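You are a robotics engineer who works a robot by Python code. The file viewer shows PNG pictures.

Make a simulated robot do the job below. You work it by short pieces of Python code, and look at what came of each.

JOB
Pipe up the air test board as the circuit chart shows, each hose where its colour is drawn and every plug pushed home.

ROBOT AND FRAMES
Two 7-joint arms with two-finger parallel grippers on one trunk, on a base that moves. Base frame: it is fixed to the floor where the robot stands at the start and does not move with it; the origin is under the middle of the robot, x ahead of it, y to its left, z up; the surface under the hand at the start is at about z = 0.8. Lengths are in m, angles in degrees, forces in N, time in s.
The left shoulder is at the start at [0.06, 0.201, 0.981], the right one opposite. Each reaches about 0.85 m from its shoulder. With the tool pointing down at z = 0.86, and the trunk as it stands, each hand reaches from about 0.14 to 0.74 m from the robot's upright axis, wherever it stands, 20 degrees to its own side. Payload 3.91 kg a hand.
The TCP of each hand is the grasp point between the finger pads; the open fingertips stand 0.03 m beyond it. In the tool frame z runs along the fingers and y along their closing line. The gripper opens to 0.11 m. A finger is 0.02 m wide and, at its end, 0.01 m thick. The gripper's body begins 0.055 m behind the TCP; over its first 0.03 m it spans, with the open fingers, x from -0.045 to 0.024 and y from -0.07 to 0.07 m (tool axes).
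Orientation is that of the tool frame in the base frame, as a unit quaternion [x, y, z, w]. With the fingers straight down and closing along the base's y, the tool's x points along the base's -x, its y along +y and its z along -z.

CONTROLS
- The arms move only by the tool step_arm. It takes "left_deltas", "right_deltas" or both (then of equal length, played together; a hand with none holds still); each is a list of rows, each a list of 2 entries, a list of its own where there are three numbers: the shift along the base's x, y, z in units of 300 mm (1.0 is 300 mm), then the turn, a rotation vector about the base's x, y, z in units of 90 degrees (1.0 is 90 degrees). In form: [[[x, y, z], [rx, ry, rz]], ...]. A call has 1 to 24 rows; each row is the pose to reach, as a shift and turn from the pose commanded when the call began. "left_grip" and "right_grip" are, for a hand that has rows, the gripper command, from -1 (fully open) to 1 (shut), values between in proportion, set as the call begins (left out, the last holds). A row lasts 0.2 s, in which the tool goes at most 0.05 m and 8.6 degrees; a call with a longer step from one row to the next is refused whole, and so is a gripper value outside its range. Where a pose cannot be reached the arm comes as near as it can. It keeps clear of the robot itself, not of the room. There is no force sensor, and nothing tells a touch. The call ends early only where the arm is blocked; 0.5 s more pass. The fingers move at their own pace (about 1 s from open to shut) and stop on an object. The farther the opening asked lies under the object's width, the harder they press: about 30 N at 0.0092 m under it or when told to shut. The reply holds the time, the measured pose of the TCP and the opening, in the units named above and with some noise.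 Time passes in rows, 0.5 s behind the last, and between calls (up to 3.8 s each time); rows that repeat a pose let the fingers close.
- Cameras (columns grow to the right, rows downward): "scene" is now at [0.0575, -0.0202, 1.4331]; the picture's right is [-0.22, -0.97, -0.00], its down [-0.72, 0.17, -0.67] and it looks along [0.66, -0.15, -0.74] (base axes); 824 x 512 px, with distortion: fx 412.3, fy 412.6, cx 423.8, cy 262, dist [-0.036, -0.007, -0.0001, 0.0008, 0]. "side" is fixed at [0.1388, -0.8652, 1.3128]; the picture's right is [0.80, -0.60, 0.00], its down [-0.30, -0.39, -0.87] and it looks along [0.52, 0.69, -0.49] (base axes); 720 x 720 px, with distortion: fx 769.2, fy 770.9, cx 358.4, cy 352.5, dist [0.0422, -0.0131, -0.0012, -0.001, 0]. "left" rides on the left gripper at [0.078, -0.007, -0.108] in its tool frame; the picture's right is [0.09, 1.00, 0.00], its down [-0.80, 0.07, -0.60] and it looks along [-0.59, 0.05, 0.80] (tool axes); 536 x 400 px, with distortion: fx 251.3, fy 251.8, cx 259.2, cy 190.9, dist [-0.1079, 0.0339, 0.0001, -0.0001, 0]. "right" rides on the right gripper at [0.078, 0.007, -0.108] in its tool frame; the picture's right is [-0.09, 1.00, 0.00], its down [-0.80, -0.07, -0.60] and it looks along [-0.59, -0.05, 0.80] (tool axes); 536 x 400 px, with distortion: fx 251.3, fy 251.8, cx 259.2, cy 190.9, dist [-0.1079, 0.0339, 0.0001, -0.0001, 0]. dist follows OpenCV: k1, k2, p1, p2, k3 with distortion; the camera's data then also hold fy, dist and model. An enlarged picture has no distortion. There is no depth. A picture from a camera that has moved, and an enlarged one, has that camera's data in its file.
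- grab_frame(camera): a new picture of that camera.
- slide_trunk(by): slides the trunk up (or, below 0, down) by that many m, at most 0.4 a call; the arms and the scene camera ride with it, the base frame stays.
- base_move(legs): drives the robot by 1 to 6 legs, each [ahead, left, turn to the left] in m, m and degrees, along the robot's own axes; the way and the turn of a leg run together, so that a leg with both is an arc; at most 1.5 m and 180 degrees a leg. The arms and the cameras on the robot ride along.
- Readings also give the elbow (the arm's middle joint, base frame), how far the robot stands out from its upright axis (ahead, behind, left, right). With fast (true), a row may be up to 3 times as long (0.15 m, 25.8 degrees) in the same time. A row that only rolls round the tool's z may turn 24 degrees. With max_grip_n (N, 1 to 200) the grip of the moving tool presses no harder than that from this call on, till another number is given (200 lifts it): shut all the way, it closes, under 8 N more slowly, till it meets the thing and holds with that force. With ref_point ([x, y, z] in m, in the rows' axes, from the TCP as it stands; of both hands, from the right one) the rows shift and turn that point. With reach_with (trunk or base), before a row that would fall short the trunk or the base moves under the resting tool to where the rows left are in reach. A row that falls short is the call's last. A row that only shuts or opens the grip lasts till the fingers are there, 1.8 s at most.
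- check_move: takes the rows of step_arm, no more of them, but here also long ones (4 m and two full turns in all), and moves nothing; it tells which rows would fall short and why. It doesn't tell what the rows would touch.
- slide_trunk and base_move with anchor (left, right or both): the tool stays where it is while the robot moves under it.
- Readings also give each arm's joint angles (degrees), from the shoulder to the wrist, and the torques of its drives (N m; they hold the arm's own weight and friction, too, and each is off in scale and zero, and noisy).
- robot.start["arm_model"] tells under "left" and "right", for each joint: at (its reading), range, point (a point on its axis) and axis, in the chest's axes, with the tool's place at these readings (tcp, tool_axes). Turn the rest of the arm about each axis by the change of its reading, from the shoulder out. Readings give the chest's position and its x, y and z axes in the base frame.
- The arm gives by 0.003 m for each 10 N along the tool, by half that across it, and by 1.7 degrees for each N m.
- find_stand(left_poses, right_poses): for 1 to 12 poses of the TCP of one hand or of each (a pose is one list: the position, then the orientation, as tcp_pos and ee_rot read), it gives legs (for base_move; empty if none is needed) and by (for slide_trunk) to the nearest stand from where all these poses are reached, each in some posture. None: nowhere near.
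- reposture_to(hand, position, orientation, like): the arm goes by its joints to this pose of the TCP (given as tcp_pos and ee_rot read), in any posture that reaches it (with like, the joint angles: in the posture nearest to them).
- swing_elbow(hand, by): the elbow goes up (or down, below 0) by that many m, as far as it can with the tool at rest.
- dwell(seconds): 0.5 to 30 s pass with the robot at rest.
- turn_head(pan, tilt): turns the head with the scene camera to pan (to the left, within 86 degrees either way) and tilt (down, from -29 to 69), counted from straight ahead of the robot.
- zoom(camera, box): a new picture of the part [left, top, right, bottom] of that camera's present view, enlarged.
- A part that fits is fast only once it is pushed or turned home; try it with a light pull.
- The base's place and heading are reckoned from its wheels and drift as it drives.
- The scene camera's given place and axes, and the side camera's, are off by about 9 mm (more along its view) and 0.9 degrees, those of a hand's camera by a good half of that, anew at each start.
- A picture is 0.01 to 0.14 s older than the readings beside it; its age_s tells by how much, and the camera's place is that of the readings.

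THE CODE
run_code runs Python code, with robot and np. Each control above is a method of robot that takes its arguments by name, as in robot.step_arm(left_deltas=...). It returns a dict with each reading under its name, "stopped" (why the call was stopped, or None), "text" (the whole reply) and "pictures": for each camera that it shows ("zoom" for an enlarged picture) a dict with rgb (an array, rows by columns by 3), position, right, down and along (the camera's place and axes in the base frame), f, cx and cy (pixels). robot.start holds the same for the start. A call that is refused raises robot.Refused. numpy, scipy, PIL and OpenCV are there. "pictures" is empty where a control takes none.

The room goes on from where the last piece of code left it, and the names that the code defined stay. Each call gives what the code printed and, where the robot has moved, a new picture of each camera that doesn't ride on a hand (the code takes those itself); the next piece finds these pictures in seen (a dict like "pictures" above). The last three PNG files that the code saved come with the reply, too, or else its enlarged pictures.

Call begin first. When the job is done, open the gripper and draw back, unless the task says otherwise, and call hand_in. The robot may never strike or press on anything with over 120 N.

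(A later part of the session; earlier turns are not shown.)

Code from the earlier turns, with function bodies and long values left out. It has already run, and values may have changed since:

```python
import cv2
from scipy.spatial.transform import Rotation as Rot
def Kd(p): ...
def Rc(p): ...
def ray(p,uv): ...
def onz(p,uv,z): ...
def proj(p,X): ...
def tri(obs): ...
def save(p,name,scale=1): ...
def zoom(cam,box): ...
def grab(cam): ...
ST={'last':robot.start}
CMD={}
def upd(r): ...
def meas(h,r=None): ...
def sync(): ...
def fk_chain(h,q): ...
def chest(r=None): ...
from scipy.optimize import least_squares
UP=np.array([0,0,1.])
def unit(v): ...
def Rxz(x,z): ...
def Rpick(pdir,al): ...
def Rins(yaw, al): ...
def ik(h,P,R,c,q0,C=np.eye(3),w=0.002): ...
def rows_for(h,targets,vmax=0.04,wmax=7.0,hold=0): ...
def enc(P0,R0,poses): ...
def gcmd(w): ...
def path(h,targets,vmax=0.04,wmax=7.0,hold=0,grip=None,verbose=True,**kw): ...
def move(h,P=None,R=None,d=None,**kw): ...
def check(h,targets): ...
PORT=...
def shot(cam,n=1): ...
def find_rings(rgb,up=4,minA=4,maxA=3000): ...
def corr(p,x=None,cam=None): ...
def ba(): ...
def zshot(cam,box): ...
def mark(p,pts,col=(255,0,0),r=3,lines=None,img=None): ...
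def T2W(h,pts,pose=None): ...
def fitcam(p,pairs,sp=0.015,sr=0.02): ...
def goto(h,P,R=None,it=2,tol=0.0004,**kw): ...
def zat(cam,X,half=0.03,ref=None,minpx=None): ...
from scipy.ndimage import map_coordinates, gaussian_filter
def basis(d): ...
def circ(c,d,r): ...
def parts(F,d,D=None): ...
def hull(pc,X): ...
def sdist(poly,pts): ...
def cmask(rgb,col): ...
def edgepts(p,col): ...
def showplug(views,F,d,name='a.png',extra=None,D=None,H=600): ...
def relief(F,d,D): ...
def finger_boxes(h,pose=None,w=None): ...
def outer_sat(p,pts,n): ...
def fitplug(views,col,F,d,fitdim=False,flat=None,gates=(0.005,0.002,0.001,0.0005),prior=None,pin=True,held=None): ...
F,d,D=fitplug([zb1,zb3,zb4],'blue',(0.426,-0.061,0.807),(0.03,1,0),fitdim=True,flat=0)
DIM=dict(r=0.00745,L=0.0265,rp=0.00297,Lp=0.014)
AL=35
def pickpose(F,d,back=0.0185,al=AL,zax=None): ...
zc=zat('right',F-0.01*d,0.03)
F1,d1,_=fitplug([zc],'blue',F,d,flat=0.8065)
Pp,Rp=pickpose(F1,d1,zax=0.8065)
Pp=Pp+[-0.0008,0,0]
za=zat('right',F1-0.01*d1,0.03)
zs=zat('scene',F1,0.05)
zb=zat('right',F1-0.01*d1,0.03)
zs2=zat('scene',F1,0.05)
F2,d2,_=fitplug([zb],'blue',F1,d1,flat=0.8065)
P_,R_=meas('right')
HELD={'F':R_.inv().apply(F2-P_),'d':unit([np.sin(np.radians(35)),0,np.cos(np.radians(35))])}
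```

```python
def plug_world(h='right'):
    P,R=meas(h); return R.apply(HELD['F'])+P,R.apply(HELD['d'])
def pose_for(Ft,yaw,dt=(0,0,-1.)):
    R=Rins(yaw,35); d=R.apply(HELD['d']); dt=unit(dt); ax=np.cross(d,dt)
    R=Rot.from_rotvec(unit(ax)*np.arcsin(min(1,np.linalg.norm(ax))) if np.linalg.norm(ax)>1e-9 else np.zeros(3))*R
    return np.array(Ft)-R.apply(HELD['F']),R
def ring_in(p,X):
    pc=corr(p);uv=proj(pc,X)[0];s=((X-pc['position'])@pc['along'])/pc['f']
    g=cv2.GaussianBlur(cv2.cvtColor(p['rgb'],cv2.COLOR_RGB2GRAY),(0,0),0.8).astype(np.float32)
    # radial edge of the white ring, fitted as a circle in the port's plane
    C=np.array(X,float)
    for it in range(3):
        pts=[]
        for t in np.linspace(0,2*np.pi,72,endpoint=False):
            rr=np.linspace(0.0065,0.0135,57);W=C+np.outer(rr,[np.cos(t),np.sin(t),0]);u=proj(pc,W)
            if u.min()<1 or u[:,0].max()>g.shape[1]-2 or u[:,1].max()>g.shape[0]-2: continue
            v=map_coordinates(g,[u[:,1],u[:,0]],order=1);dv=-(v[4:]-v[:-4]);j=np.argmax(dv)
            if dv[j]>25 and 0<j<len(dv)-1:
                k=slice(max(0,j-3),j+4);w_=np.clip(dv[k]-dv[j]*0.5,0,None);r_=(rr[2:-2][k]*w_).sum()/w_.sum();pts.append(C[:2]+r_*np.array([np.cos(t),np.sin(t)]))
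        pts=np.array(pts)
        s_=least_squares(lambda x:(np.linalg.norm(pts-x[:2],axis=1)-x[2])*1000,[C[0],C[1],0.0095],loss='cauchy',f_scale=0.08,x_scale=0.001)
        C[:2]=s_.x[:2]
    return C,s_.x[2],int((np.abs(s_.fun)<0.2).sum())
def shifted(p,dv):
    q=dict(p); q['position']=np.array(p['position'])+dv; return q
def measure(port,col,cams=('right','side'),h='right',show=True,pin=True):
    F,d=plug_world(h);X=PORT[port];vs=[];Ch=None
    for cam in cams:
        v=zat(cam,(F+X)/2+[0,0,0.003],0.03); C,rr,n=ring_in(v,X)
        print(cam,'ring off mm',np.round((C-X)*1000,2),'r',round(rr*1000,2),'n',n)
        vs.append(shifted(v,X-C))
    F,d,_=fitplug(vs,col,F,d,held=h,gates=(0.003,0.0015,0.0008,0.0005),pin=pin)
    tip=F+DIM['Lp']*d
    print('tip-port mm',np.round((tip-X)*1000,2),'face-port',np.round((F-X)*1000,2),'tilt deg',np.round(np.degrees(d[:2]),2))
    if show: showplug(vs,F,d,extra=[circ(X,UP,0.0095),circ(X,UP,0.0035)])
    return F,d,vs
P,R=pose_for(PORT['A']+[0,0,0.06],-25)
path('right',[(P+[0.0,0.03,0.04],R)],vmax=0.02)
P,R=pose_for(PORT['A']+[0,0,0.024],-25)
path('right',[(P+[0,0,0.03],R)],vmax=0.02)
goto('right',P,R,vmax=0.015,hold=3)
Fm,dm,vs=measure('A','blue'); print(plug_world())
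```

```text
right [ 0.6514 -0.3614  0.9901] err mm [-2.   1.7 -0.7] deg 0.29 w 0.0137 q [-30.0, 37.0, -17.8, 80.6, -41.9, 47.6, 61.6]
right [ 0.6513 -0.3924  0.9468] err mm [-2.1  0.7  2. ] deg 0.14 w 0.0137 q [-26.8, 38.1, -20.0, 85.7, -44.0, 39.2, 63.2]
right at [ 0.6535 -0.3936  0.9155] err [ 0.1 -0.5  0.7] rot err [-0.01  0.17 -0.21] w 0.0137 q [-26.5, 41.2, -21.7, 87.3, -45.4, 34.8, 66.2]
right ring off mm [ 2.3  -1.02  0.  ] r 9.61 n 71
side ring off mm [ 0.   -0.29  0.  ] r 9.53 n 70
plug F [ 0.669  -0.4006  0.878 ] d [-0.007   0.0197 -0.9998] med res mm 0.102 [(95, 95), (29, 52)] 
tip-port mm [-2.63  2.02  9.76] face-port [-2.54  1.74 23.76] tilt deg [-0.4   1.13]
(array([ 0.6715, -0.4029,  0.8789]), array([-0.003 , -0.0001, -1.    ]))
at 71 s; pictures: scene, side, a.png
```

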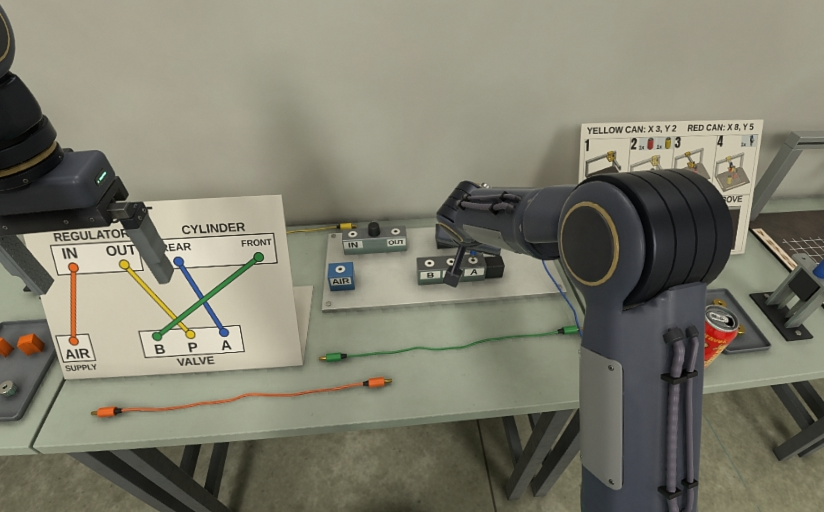

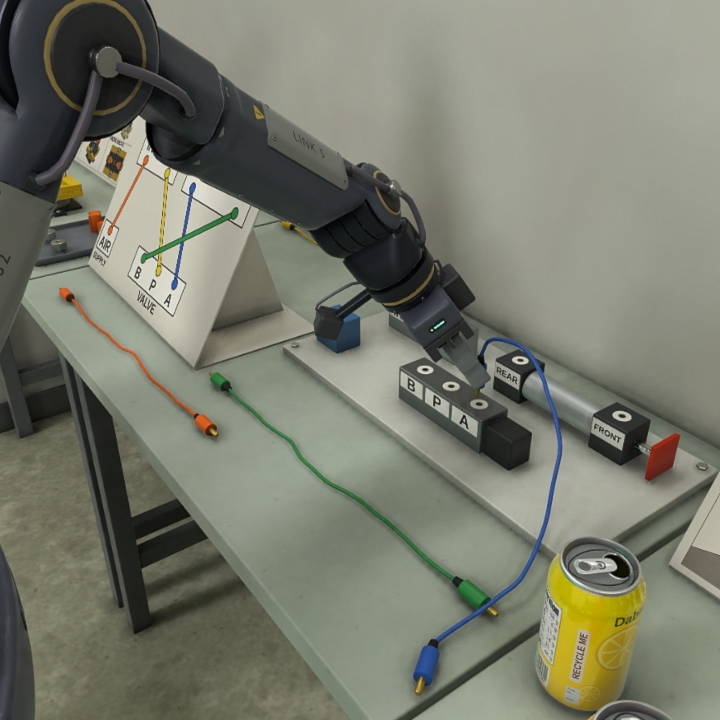

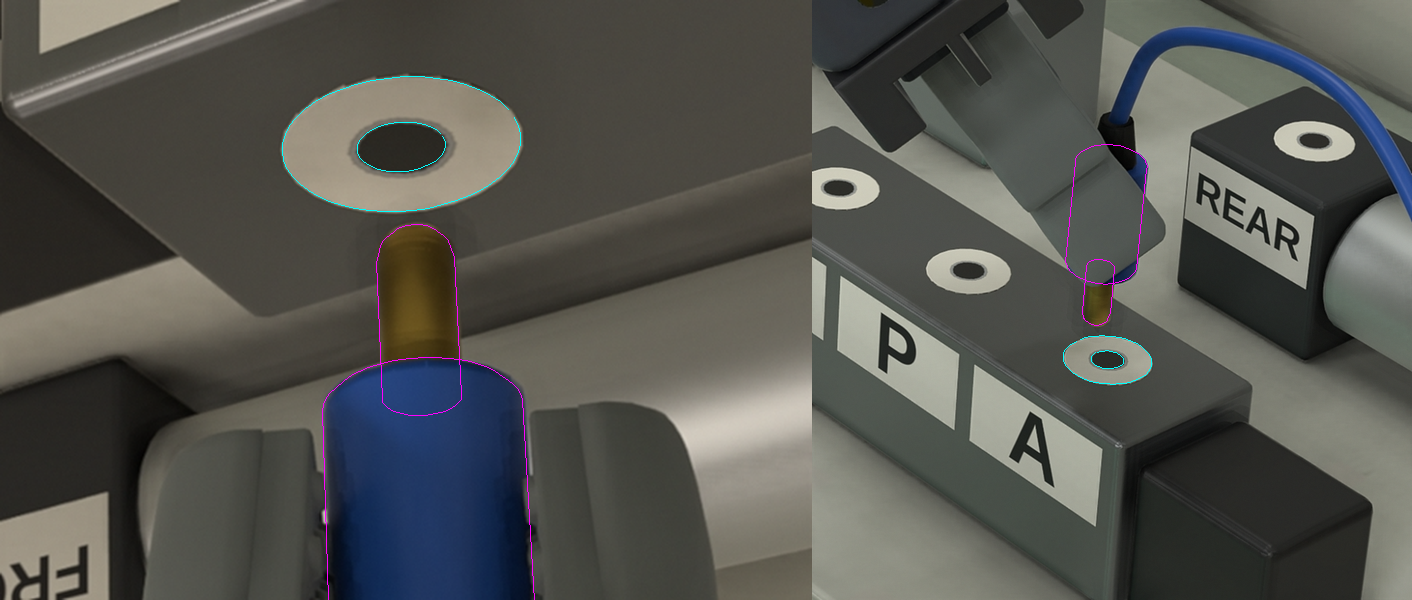

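```python
def set_held(F,d,h='right'):
    P,R=meas(h);HELD['F']=R.inv().apply(F-P);HELD['d']=R.inv().apply(d)
def correct(port,F,d,height,h='right',rot=True,gain=1.0):
    set_held(F,d,h);tip=F+DIM['Lp']*d;X=PORT[port]
    ax=np.cross(d,[0,0,-1.]);dR=Rot.from_rotvec(ax if rot else np.zeros(3))
    P,R=CMD[h];Pn=tip+dR.apply(P-tip)+gain*(X+[0,0,height]-tip)
    move(h,Pn,dR*R,vmax=0.004,hold=2,verbose=False)
correct('A',Fm,dm,0.004); Fm,dm,vs=measure('A','blue',show=False)
correct('A',Fm,dm,0.002,rot=False); Fm,dm,vs=measure('A','blue')
print(ST['last']['right_joint torques'])
```

```text
right ring off mm [ 4.23 -0.81  0.  ] r 9.71 n 61
side ring off mm [-0.02 -0.29  0.  ] r 9.53 n 64
plug F [ 0.6713 -0.4018  0.8723] d [ 0.0059  0.0059 -1.    ] med res mm 0.098 [(140, 92), (32, 49)] 
tip-port mm [-0.16  0.6   4.05] face-port [-0.24  0.52 18.05] tilt deg [0.34 0.34]
right ring off mm [ 4.99 -1.9   0.  ] r 9.79 n 61
side ring off mm [ 0.   -0.26  0.  ] r 9.53 n 62
plug F [ 0.6723 -0.4025  0.87  ] d [-0.0051 -0.0031 -1.    ] med res mm 0.103 [(154, 92), (26, 51)] 
tip-port mm [ 0.69 -0.25  1.78] face-port [ 0.76 -0.2  15.78] tilt deg [-0.29 -0.18]
[-5.54, -14.02, 0.2, -5.5, -0.42, -0.24, 0.1]
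at 72 s; pictures: scene, side, a.png
```

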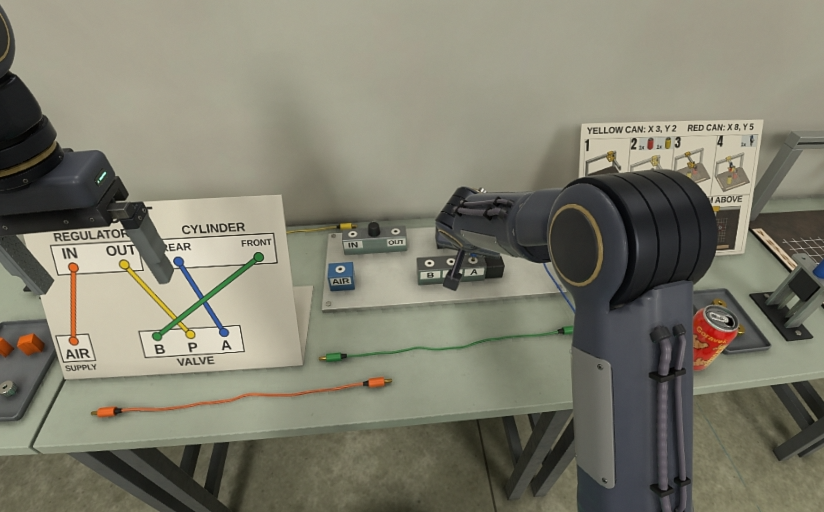

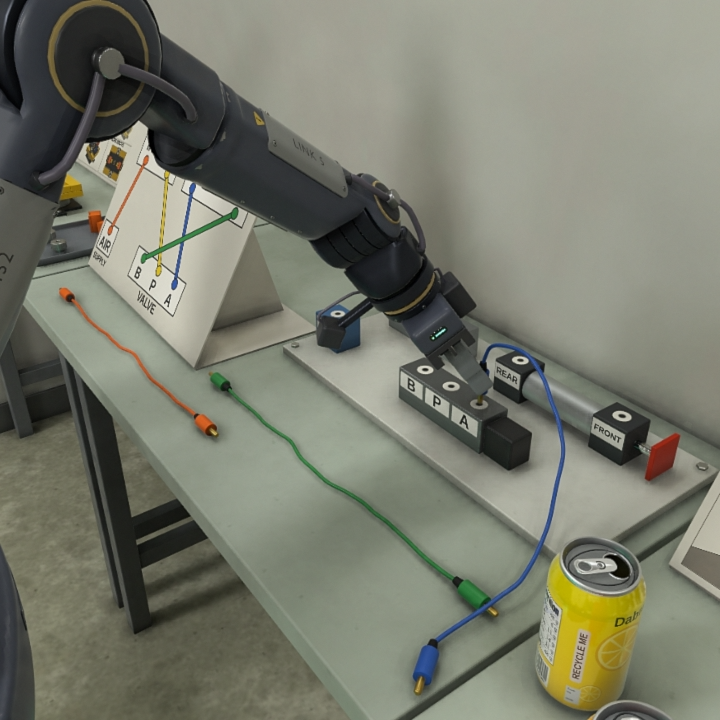

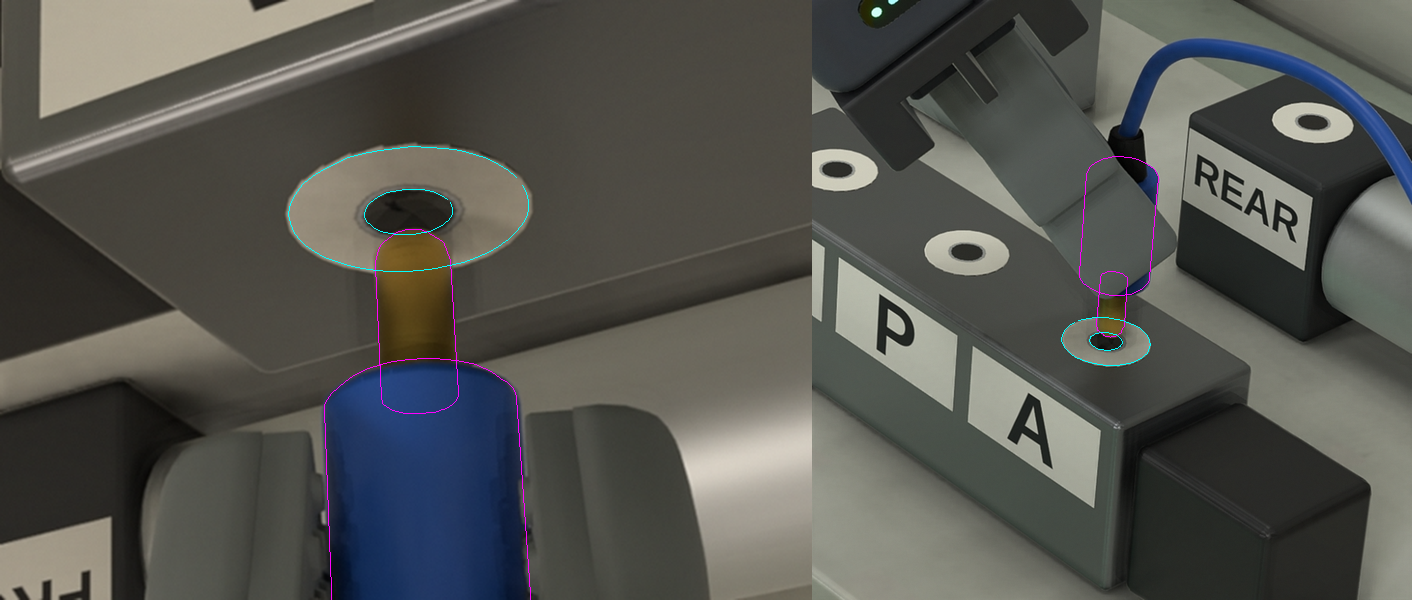

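```python
def ring_in(p,X):
    pc=corr(p)
    g=cv2.GaussianBlur(cv2.cvtColor(p['rgb'],cv2.COLOR_RGB2GRAY),(0,0),0.8).astype(np.float32)
    C=np.array(X,float);o=pc['position']
    for it in range(3):
        pts=[]
        for t in np.linspace(0,2*np.pi,72,endpoint=False):
            rr=np.linspace(0.005,0.015,81) if it==0 else np.linspace(0.0075,0.0115,33)
            W=C+np.outer(rr,[np.cos(t),np.sin(t),0]);u=proj(pc,W)
            if u.min()<1 or u[:,0].max()>g.shape[1]-2 or u[:,1].max()>g.shape[0]-2: continue
            v=map_coordinates(g,[u[:,1],u[:,0]],order=1);dv=-(v[4:]-v[:-4]);j=np.argmax(dv)
            if dv[j]>15 and 0<j<len(dv)-1:
                k=slice(max(0,j-3),j+4);w_=np.clip(dv[k]-dv[j]*0.5,0,None);r_=(rr[2:-2][k]*w_).sum()/w_.sum();pts.append(C[:2]+r_*np.array([np.cos(t),np.sin(t)]))
        pts=np.array(pts)
        s_=least_squares(lambda x:(np.linalg.norm(pts-x[:2],axis=1)-x[2])*1000,[C[0],C[1],0.0095],loss='soft_l1',f_scale=0.1,x_scale=0.001)
        s_=least_squares(lambda x:(np.linalg.norm(pts-x[:2],axis=1)-x[2])*1000,s_.x,loss='cauchy',f_scale=0.08,x_scale=0.001)
        C[:2]=s_.x[:2]
    if p['cam'] in('left','right'): C=o+(C-o)*0.00953/s_.x[2]
    return C,s_.x[2],int((np.abs(s_.fun)<0.2).sum())
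def tau(h='right'): return np.array(ST['last'][h+'_joint torques'])
def force(t0,h='right'):
    P,R,pts,axs=fk_chain(h,ST['last'][h+'_joint angles']);c,C=chest()
    X=C.T@(plug_world(h)[0]-c);J=np.cross(axs,X-pts)
    return -C@np.linalg.lstsq(J,tau(h)-t0,rcond=None)[0]
t0=tau()
move('right',d=(-0.0006,0.0002,-0.003),vmax=0.0015,hold=1); print('force',force(t0))
move('right',d=(0,0,-0.003),vmax=0.0015,hold=1); print('force',force(t0))
Fm,dm,vs=measure('A','blue',pin=False)
```

```text
right [ 0.6558 -0.3945  0.9043] err mm [-1.1  0.1  1.2] deg 0.26 w 0.0137 q [-27.4, 42.8, -23.6, 88.1, -47.2, 32.4, 68.9]
force [-1.8297  0.5156  1.8318]
right [ 0.6556 -0.3947  0.9018] err mm [-1.3 -0.1  1.7] deg 0.42 w 0.0137 q [-27.6, 43.3, -24.1, 88.2, -47.5, 31.9, 69.5]
force [-1.0735 -1.2027  4.1193]
right ring off mm [0.49 0.12 1.62] r 9.72 n 61
side ring off mm [-0.04 -0.37  0.  ] r 9.53 n 61
plug F [ 0.6716 -0.402   0.8639] d [ 0.0276  0.0275 -0.9992] med res mm 0.134 [(151, 0), (26, 0)] 
tip-port mm [ 0.48  0.69 -4.31] face-port [0.09 0.31 9.68] tilt deg [1.58 1.58]
at 74 s; pictures: scene, side, a.png
```

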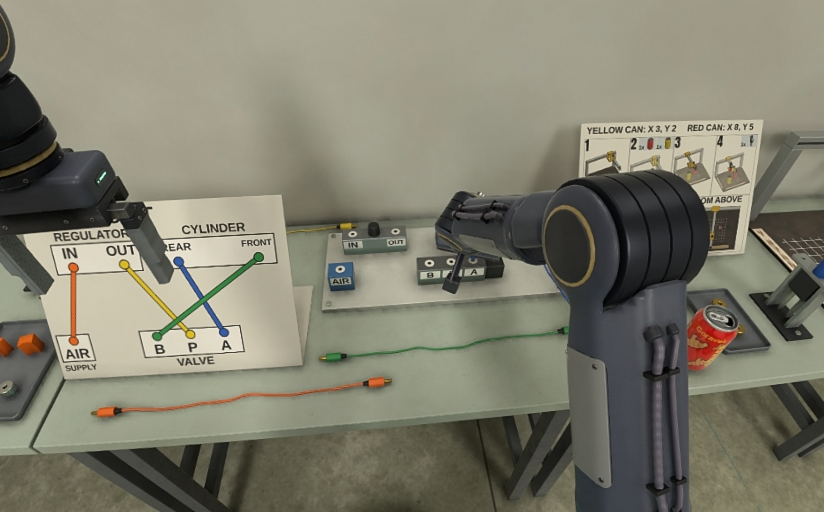

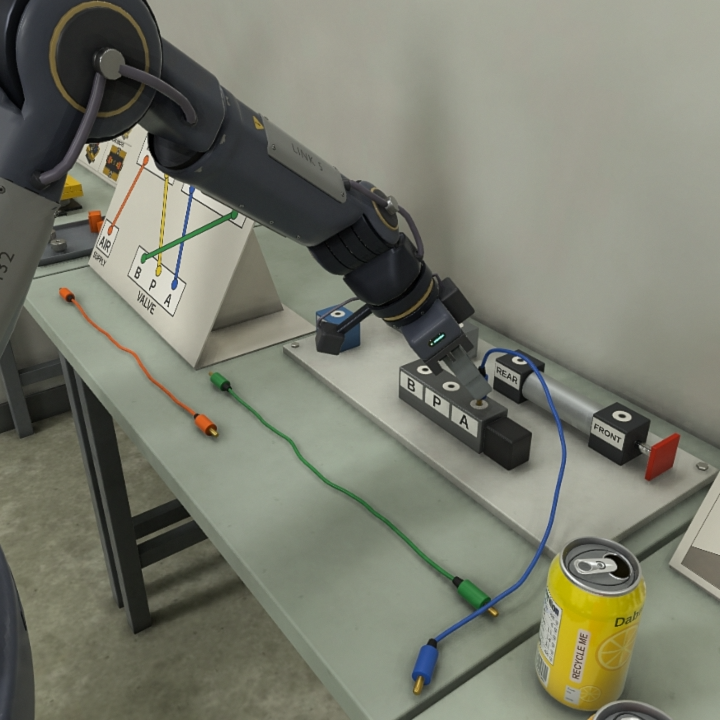

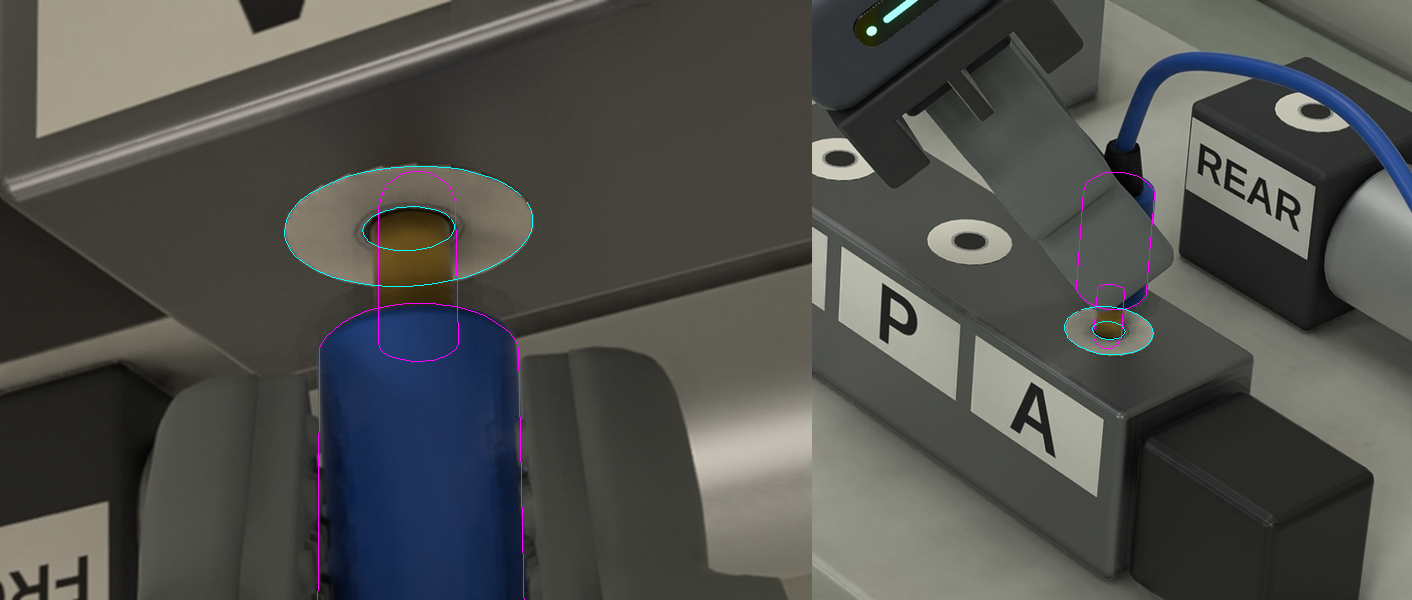

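```python
import io,contextlib
def gap(port,col,g0,h='right',cam=None):
    X=PORT[port];v=zat(cam or h,X+[0,0,0.008],0.03)
    try:
        C,rr,n=ring_in(v,X+ST.get('roff',0)); 
        if n>25: ST['roff']=C-X
    except Exception as e: n=0
    v=shifted(v,-ST.get('roff',np.zeros(3)))
    with contextlib.redirect_stdout(io.StringIO()):
        F,d,_=fitplug([v],col,X+[0,0,g0],(0,0,-1),pin=False,gates=(0.002,0.001,0.0005),prior=lambda F,d:np.r_[(F-X)[:2]*200,d[:2]*3])
    return F[2]-X[2],F,d,v,n
g=0.0097
for i in range(6):
    move('right',d=(0,0,-0.002),vmax=0.001,hold=1,verbose=False)
    g,Fm,dm,v,n=gap('A','blue',max(g-0.0015,0)); f=force(t0)
    print('gap',round(g*1000,2),n,'force',np.round(f,1),'lag',np.round((meas('right')[0]-CMD['right'][0])*1000,1),ST['last']['right_grip_width'])
    if f[2]>22: break
showplug([v,zat('side',PORT['A']+[0,0,0.01],0.03)],Fm,dm)
```

```text
gap 8.28 59 force [-1.8 -1.2  5.2] lag [-2.4  1.7  1.9] 0.0137
gap 5.09 55 force [-0.9  0.5  4.1] lag [-2.2  0.4  1.4] 0.0137
gap 4.47 52 force [1.2 0.2 5.3] lag [-3.  -0.5  3.3] 0.0137
gap 3.46 47 force [ 1.2 -0.1  8.3] lag [-3.1  1.5  4.4] 0.0137
gap 2.94 45 force [-0.  -1.7 11.3] lag [-3.   0.2  5.6] 0.0137
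gap 2.6 46 force [-4.2 -0.8 14.5] lag [-1.7  0.5  7.6] 0.0137
at 79 s; pictures: scene, side, a.png
```

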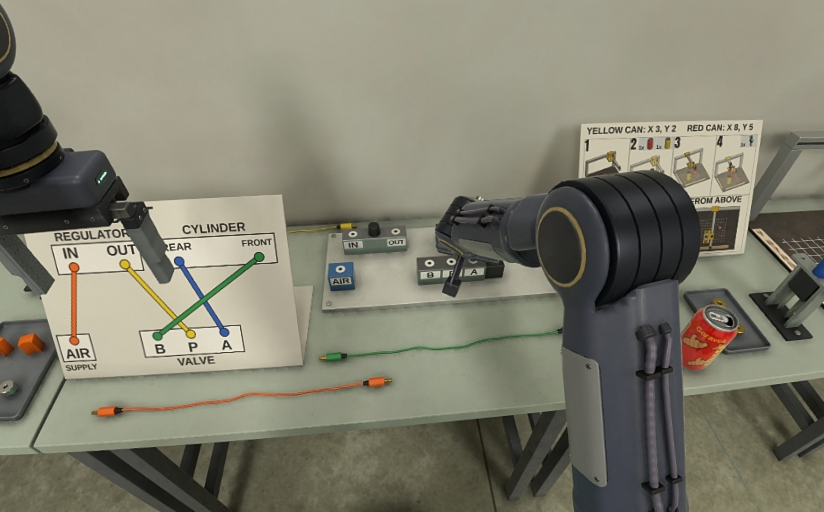

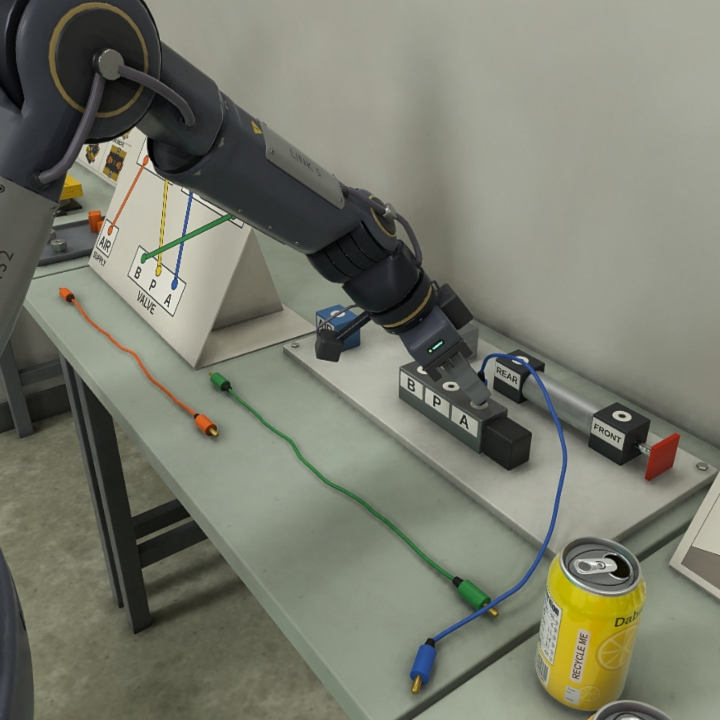

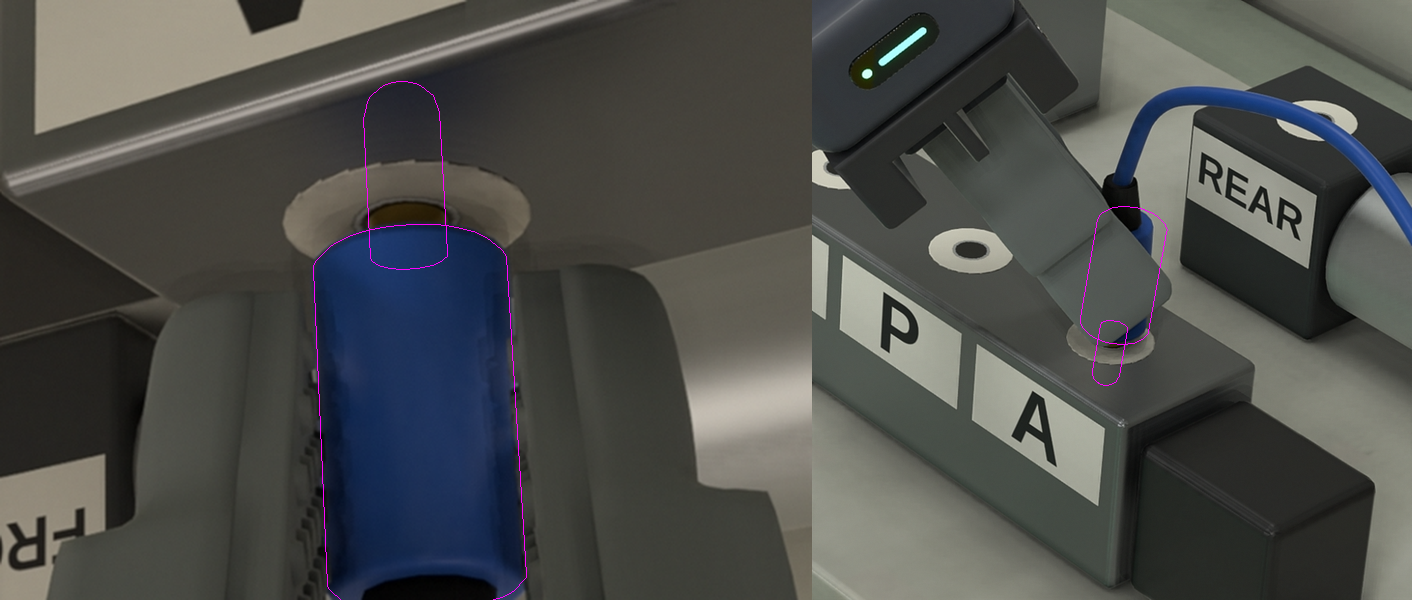

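```python
for i in range(6):
    move('right',d=(0,0,-0.0015),vmax=0.001,hold=1,verbose=False)
    g,Fm,dm,v,n=gap('A','blue',max(g-0.001,0)); f=force(t0)
    print('gap',round(g*1000,2),n,'force',np.round(f,1),'lag',np.round((meas('right')[0]-CMD['right'][0])*1000,1),ST['last']['right_grip_width'],meas('right')[0])
    if f[2]>30 or (g<0.0005 and f[2]>15): break
showplug([v,zat('side',PORT['A']+[0,0,0.01],0.03)],None,None)
```

```text
gap -0.17 37 force [-2.6 -1.6 10.3] lag [-0.8  0.1  5.9] 0.0137 [ 0.6561 -0.3945  0.8925]
gap -0.94 38 force [-2.4 -1.7 11.5] lag [-2.   1.2  6.7] 0.0137 [ 0.6549 -0.3934  0.8918]
gap -0.77 37 force [-2.  -2.1 13.8] lag [-2.1  1.3  8.2] 0.0137 [ 0.6548 -0.3933  0.8918]
gap -0.73 34 force [-2.3 -1.  18.2] lag [-2.2  1.2  9.6] 0.0137 [ 0.6547 -0.3934  0.8917]
at 82 s; pictures: scene, side, a.png
```

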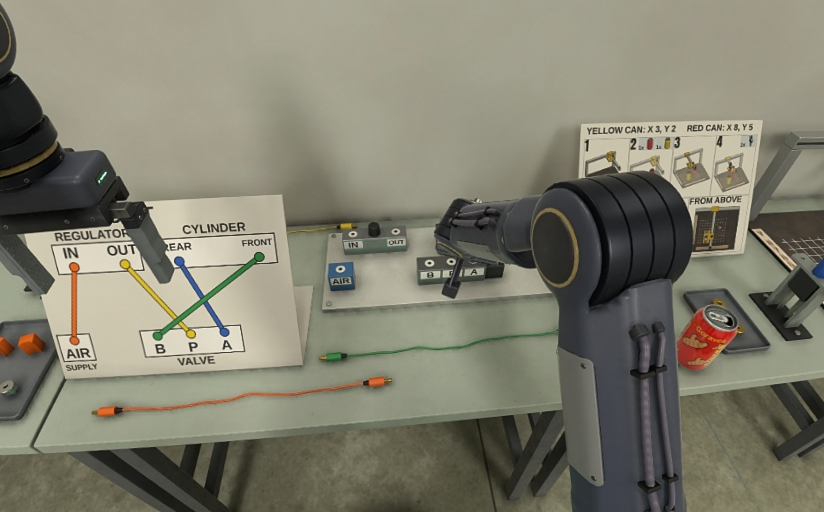

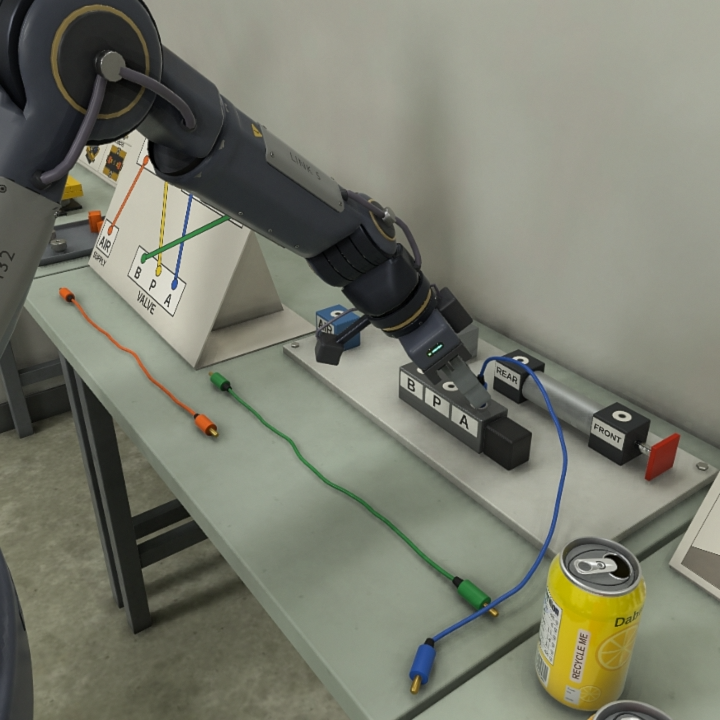

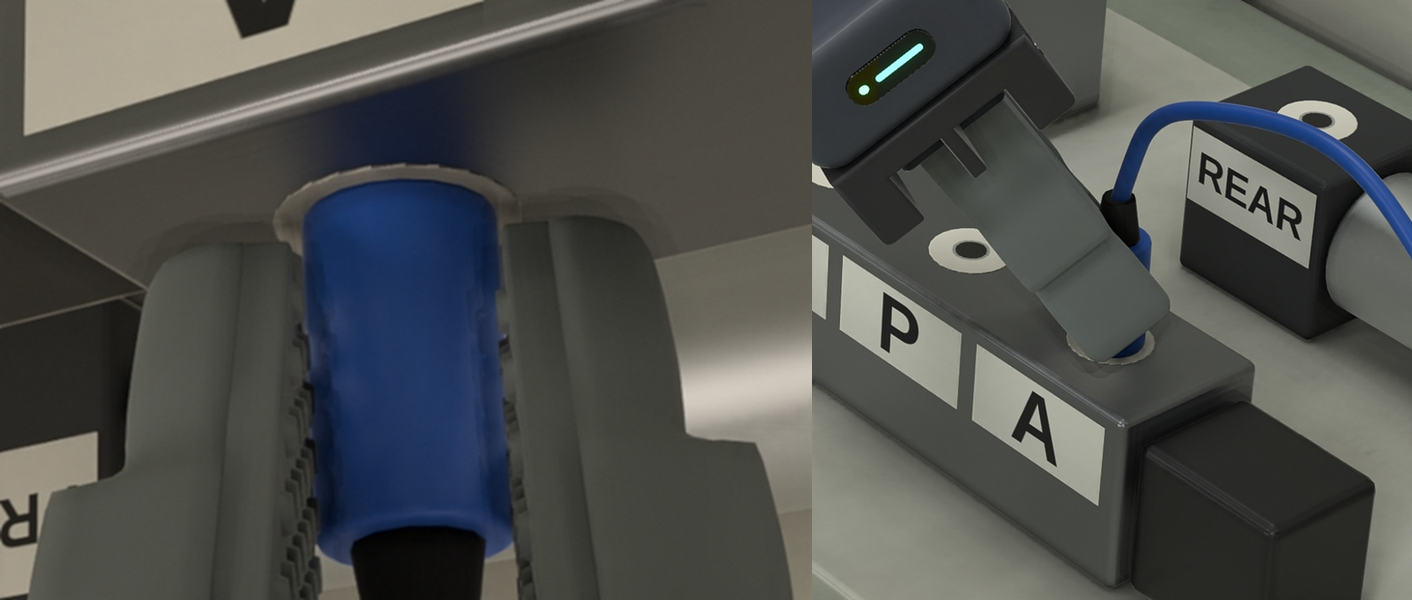

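```python
def finish(port,col,t0,h='right',pull=-3.0):
    zs=meas(h)[0][2]
    lag=(meas(h)[0]-CMD[h][0])[2]
    move(h,d=(0,0,max(0,lag-0.001)),vmax=0.002,hold=1,verbose=False)
    up=0
    for i in range(5):
        f=force(t0,h);print('pull',np.round(f,1),'rise mm',round((meas(h)[0][2]-zs)*1000,2))
        if f[2]<pull or i==4: break
        move(h,d=(0,0,0.001),vmax=0.001,hold=1,verbose=False);up+=0.001
    g,F,d,v,n=gap(port,col,0,h);print('gap under pull',round(g*1000,2))
    move(h,d=(0,0,-up),vmax=0.001,hold=1,verbose=False)
    return g,v
g,v=finish('A','blue',t0)
if g<0.0008:
    move('right',grip=gcmd(0.03),hold=5)
    zt=CMD['right'][1].apply([0,0,1])
    move('right',d=-zt*0.03,vmax=0.01); 
    v2=zat('right',PORT['A']+[0,0,0.012],0.03)
    move('right',d=-zt*0.04+[0,0,0.04],vmax=0.02)
    showplug([v2,zat('side',PORT['A']+[0,0,0.01],0.03)],None,None)
```

```text
pull [-0.6 -0.7  0.1] rise mm 0.2
pull [ 3.6 -1.2 -3.4] rise mm 0.2
gap under pull -0.77
right [ 0.6551 -0.393   0.8922] err mm [-1.8  1.6  1.5] deg 0.24 w 0.0296 q [-27.7, 44.5, -24.7, 88.3, -47.7, 31.0, 70.4]
right [ 0.6395 -0.3856  0.9158] err mm [-1.6  1.3  0.8] deg 0.26 w 0.0296 q [-29.4, 40.2, -23.0, 90.9, -49.3, 34.5, 71.4]
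right [ 0.6185 -0.3768  0.9885] err mm [-1.6 -0.3  1.1] deg 0.26 w 0.0296 q [-33.0, 31.8, -20.6, 89.8, -46.1, 44.9, 65.8]
at 88 s; pictures: scene, side, a.png
```

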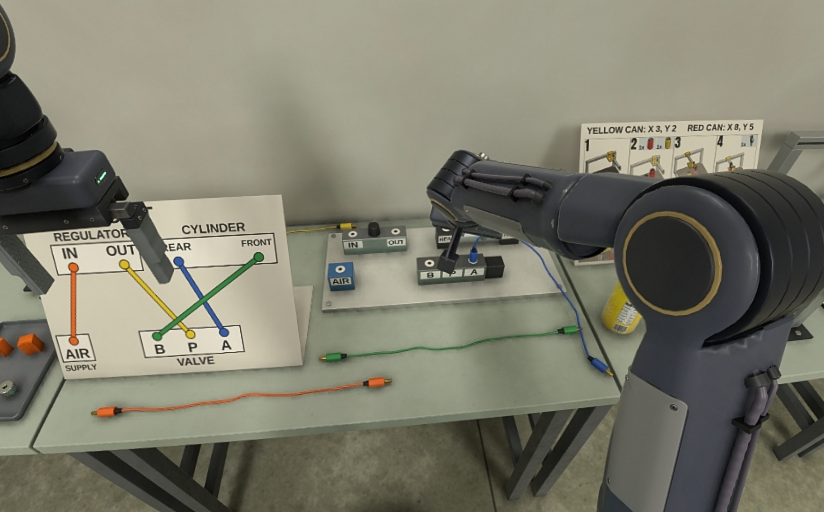

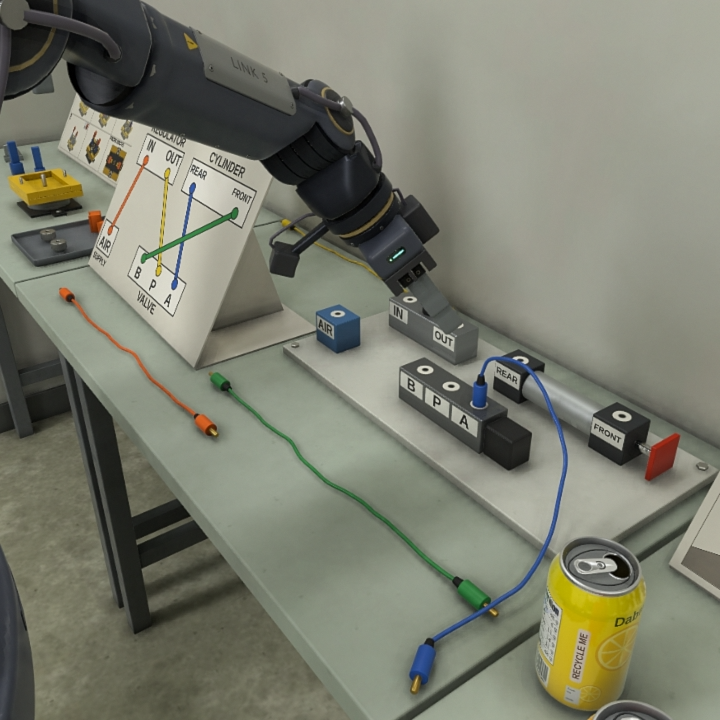

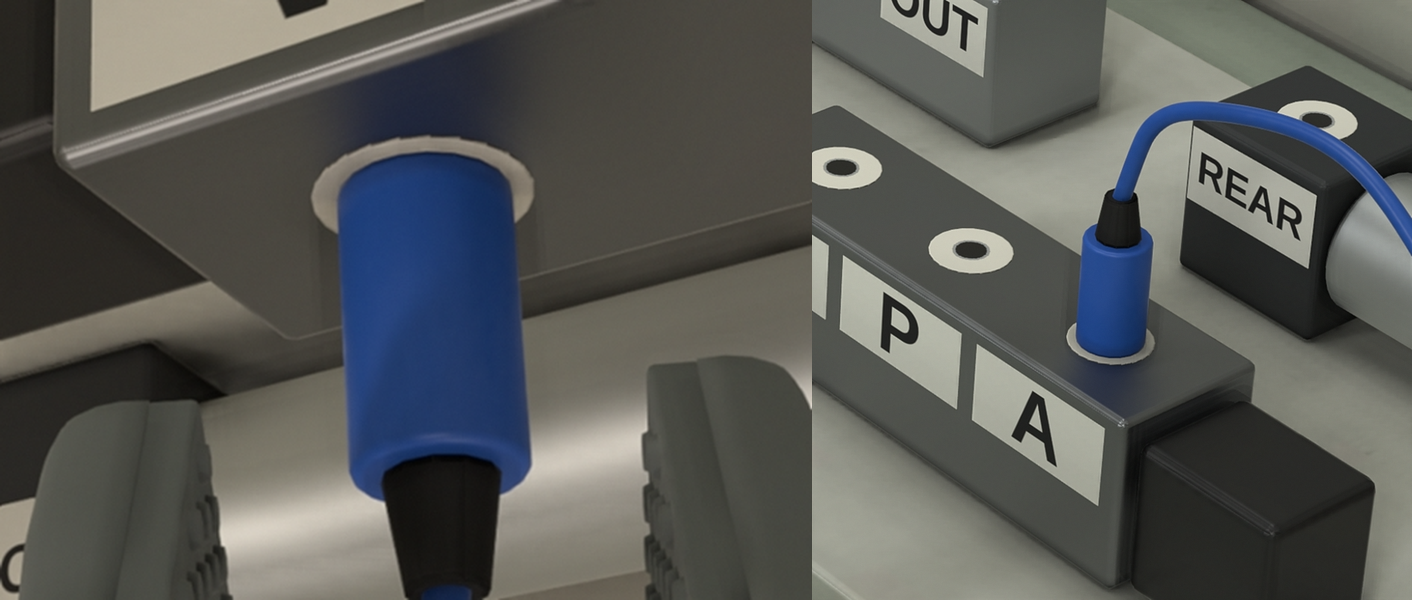

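```python
sdp=shot('side');scp=shot('scene')
a=onz(corr(sdp),(428,650),0.8065);b=onz(corr(sdp),(417,686),0.8065);print(a,b,unit(b-a))
print('can',tri([(corr(sdp),(600,563)),(corr(scp),(637,279))]))
d0=unit(b-a);F0=b-0.010*d0
vs=[zat('side',F0,0.04),zat('scene',F0,0.04)]
F,d,_=fitplug(vs,'blue',F0,d0,flat=0.8065);showplug(vs,F,d)
Pp,Rp=pickpose(F,d,zax=0.8065)
c,C=chest()
for h in('right','left'):
    for dz in(0.06,0):
        q,e=ik(h,Pp+[0,0,dz],Rp,c,np.array(ST['last'][h+'_joint angles']));print(h,np.round(q),round(e,3),np.round(fk_chain(h,q)[2][[3,5]]+c,2).tolist())
check('right',[(Pp+[0.02,0.02,0.14],Rp),(Pp+[0,0,0.06],Rp),(Pp,Rp)])
```

```text
[ 0.44   -0.5785  0.8065] [ 0.4114 -0.5976  0.8065] [-0.8312 -0.556   0.    ]
can (array([ 0.523 , -0.6629,  0.9169]), [np.float64(0.0017601779167974209), np.float64(0.001760177916797721)])
plug F [ 0.4175 -0.592   0.8049] d [-0.8383 -0.5452  0.0085] med res mm 0.158 [(223, 71), (82, 45)] 
right [ -7.  50. -24.  79. -34.  98. -30.] 0.0 [[0.35, -0.45, 1.2], [0.59, -0.48, 1.0]]
right [ -1.  55. -18.  78. -37.  93. -25.] 0.0 [[0.37, -0.47, 1.16], [0.59, -0.48, 0.94]]
left [-42.  99.   2.   5.  37.  94.  82.] 0.275 [[0.34, -0.23, 1.01], [0.56, -0.45, 1.0]]
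left [-41. 104.   2.   5.  37.  91.  78.] 0.279 [[0.34, -0.24, 0.98], [0.56, -0.45, 0.95]]
every row is in reach
at 88 s; pictures: scene, side, a.png
```

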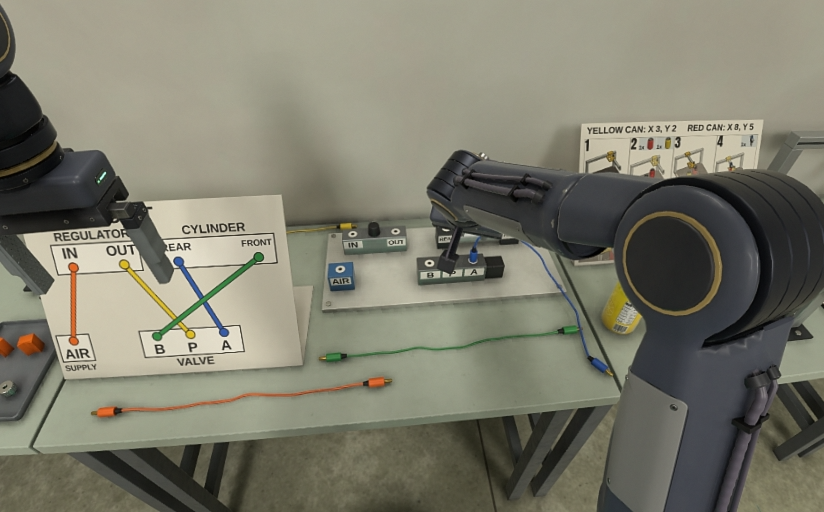

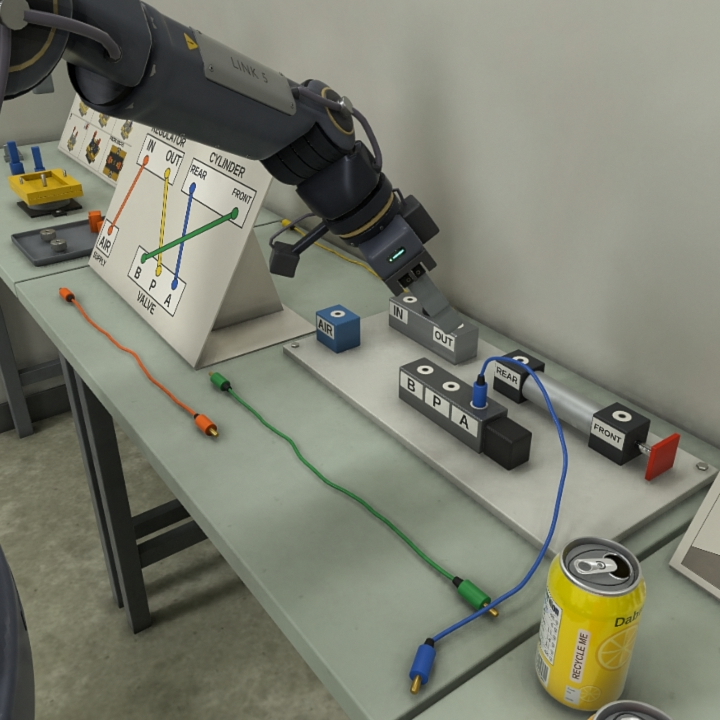

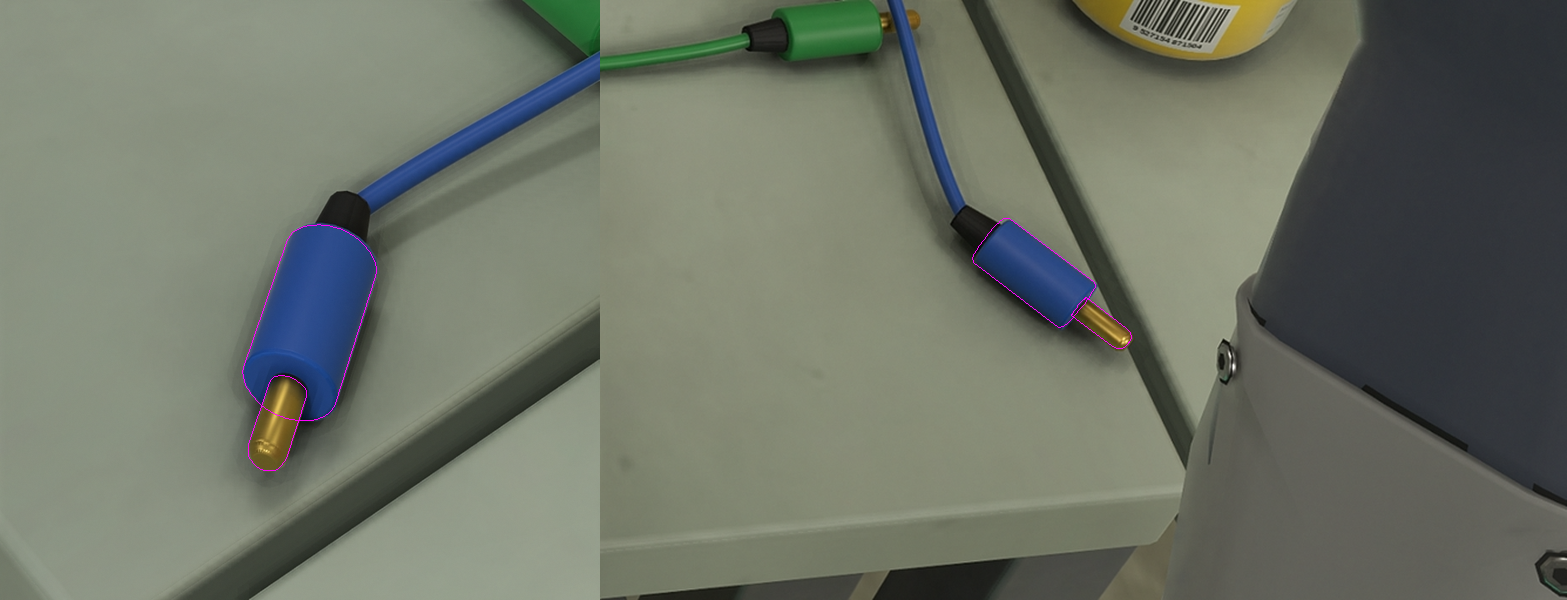

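```python
move('right',d=(0,0,0.03))
path('right',[(Pp+[0.02,0.04,0.16],Rp)],vmax=0.03,wmax=6)
goto('right',Pp+[0,0,0.05],Rp,vmax=0.025,hold=3,it=0)
def look_plug(col,F,d,h='right',extra=()):
    v=zat(h,F-0.01*d,0.03)
    F1,d1,_=fitplug([v],col,F,d,flat=0,gates=(0.004,0.002,0.001,0.0005),pin=(col!='yellow'))
    P_,R_=meas(h);print('in tool',R_.inv().apply(F1-P_),R_.inv().apply(d1))
    showplug([v]+[zat(c_,F1,0.05) for c_ in extra],F1,d1)
    return F1,d1
F1,d1=look_plug('blue',F,d,extra=['side'])
```

```text
right [ 0.619  -0.3766  1.0177] err mm [-1.1 -0.1  0.3] deg 0.26 w 0.0296 q [-33.4, 29.9, -19.5, 86.8, -44.3, 49.3, 62.4]
right [ 0.4652 -0.5326  0.9884] err mm [-1.8  0.2  2.5] deg 0.32 w 0.0296 q [-10.5, 42.7, -15.7, 71.5, -37.6, 115.1, -30.6]
right at [ 0.4481 -0.5729  0.8749] err [ 1.1 -0.1 -1. ] rot err [-0.24 -0.02 -0.03] w 0.0296 q [-2.9, 49.1, -16.7, 79.2, -38.0, 98.7, -26.3]
plug F [ 0.4142 -0.593   0.8029] d [-0.8415 -0.5393  0.0331] med res mm 0.053 [(214, 82)] 
in tool [-0.0366  0.0019  0.0735] [0.5987 0.0062 0.8009]
at 95 s; pictures: scene, side, a.png
```

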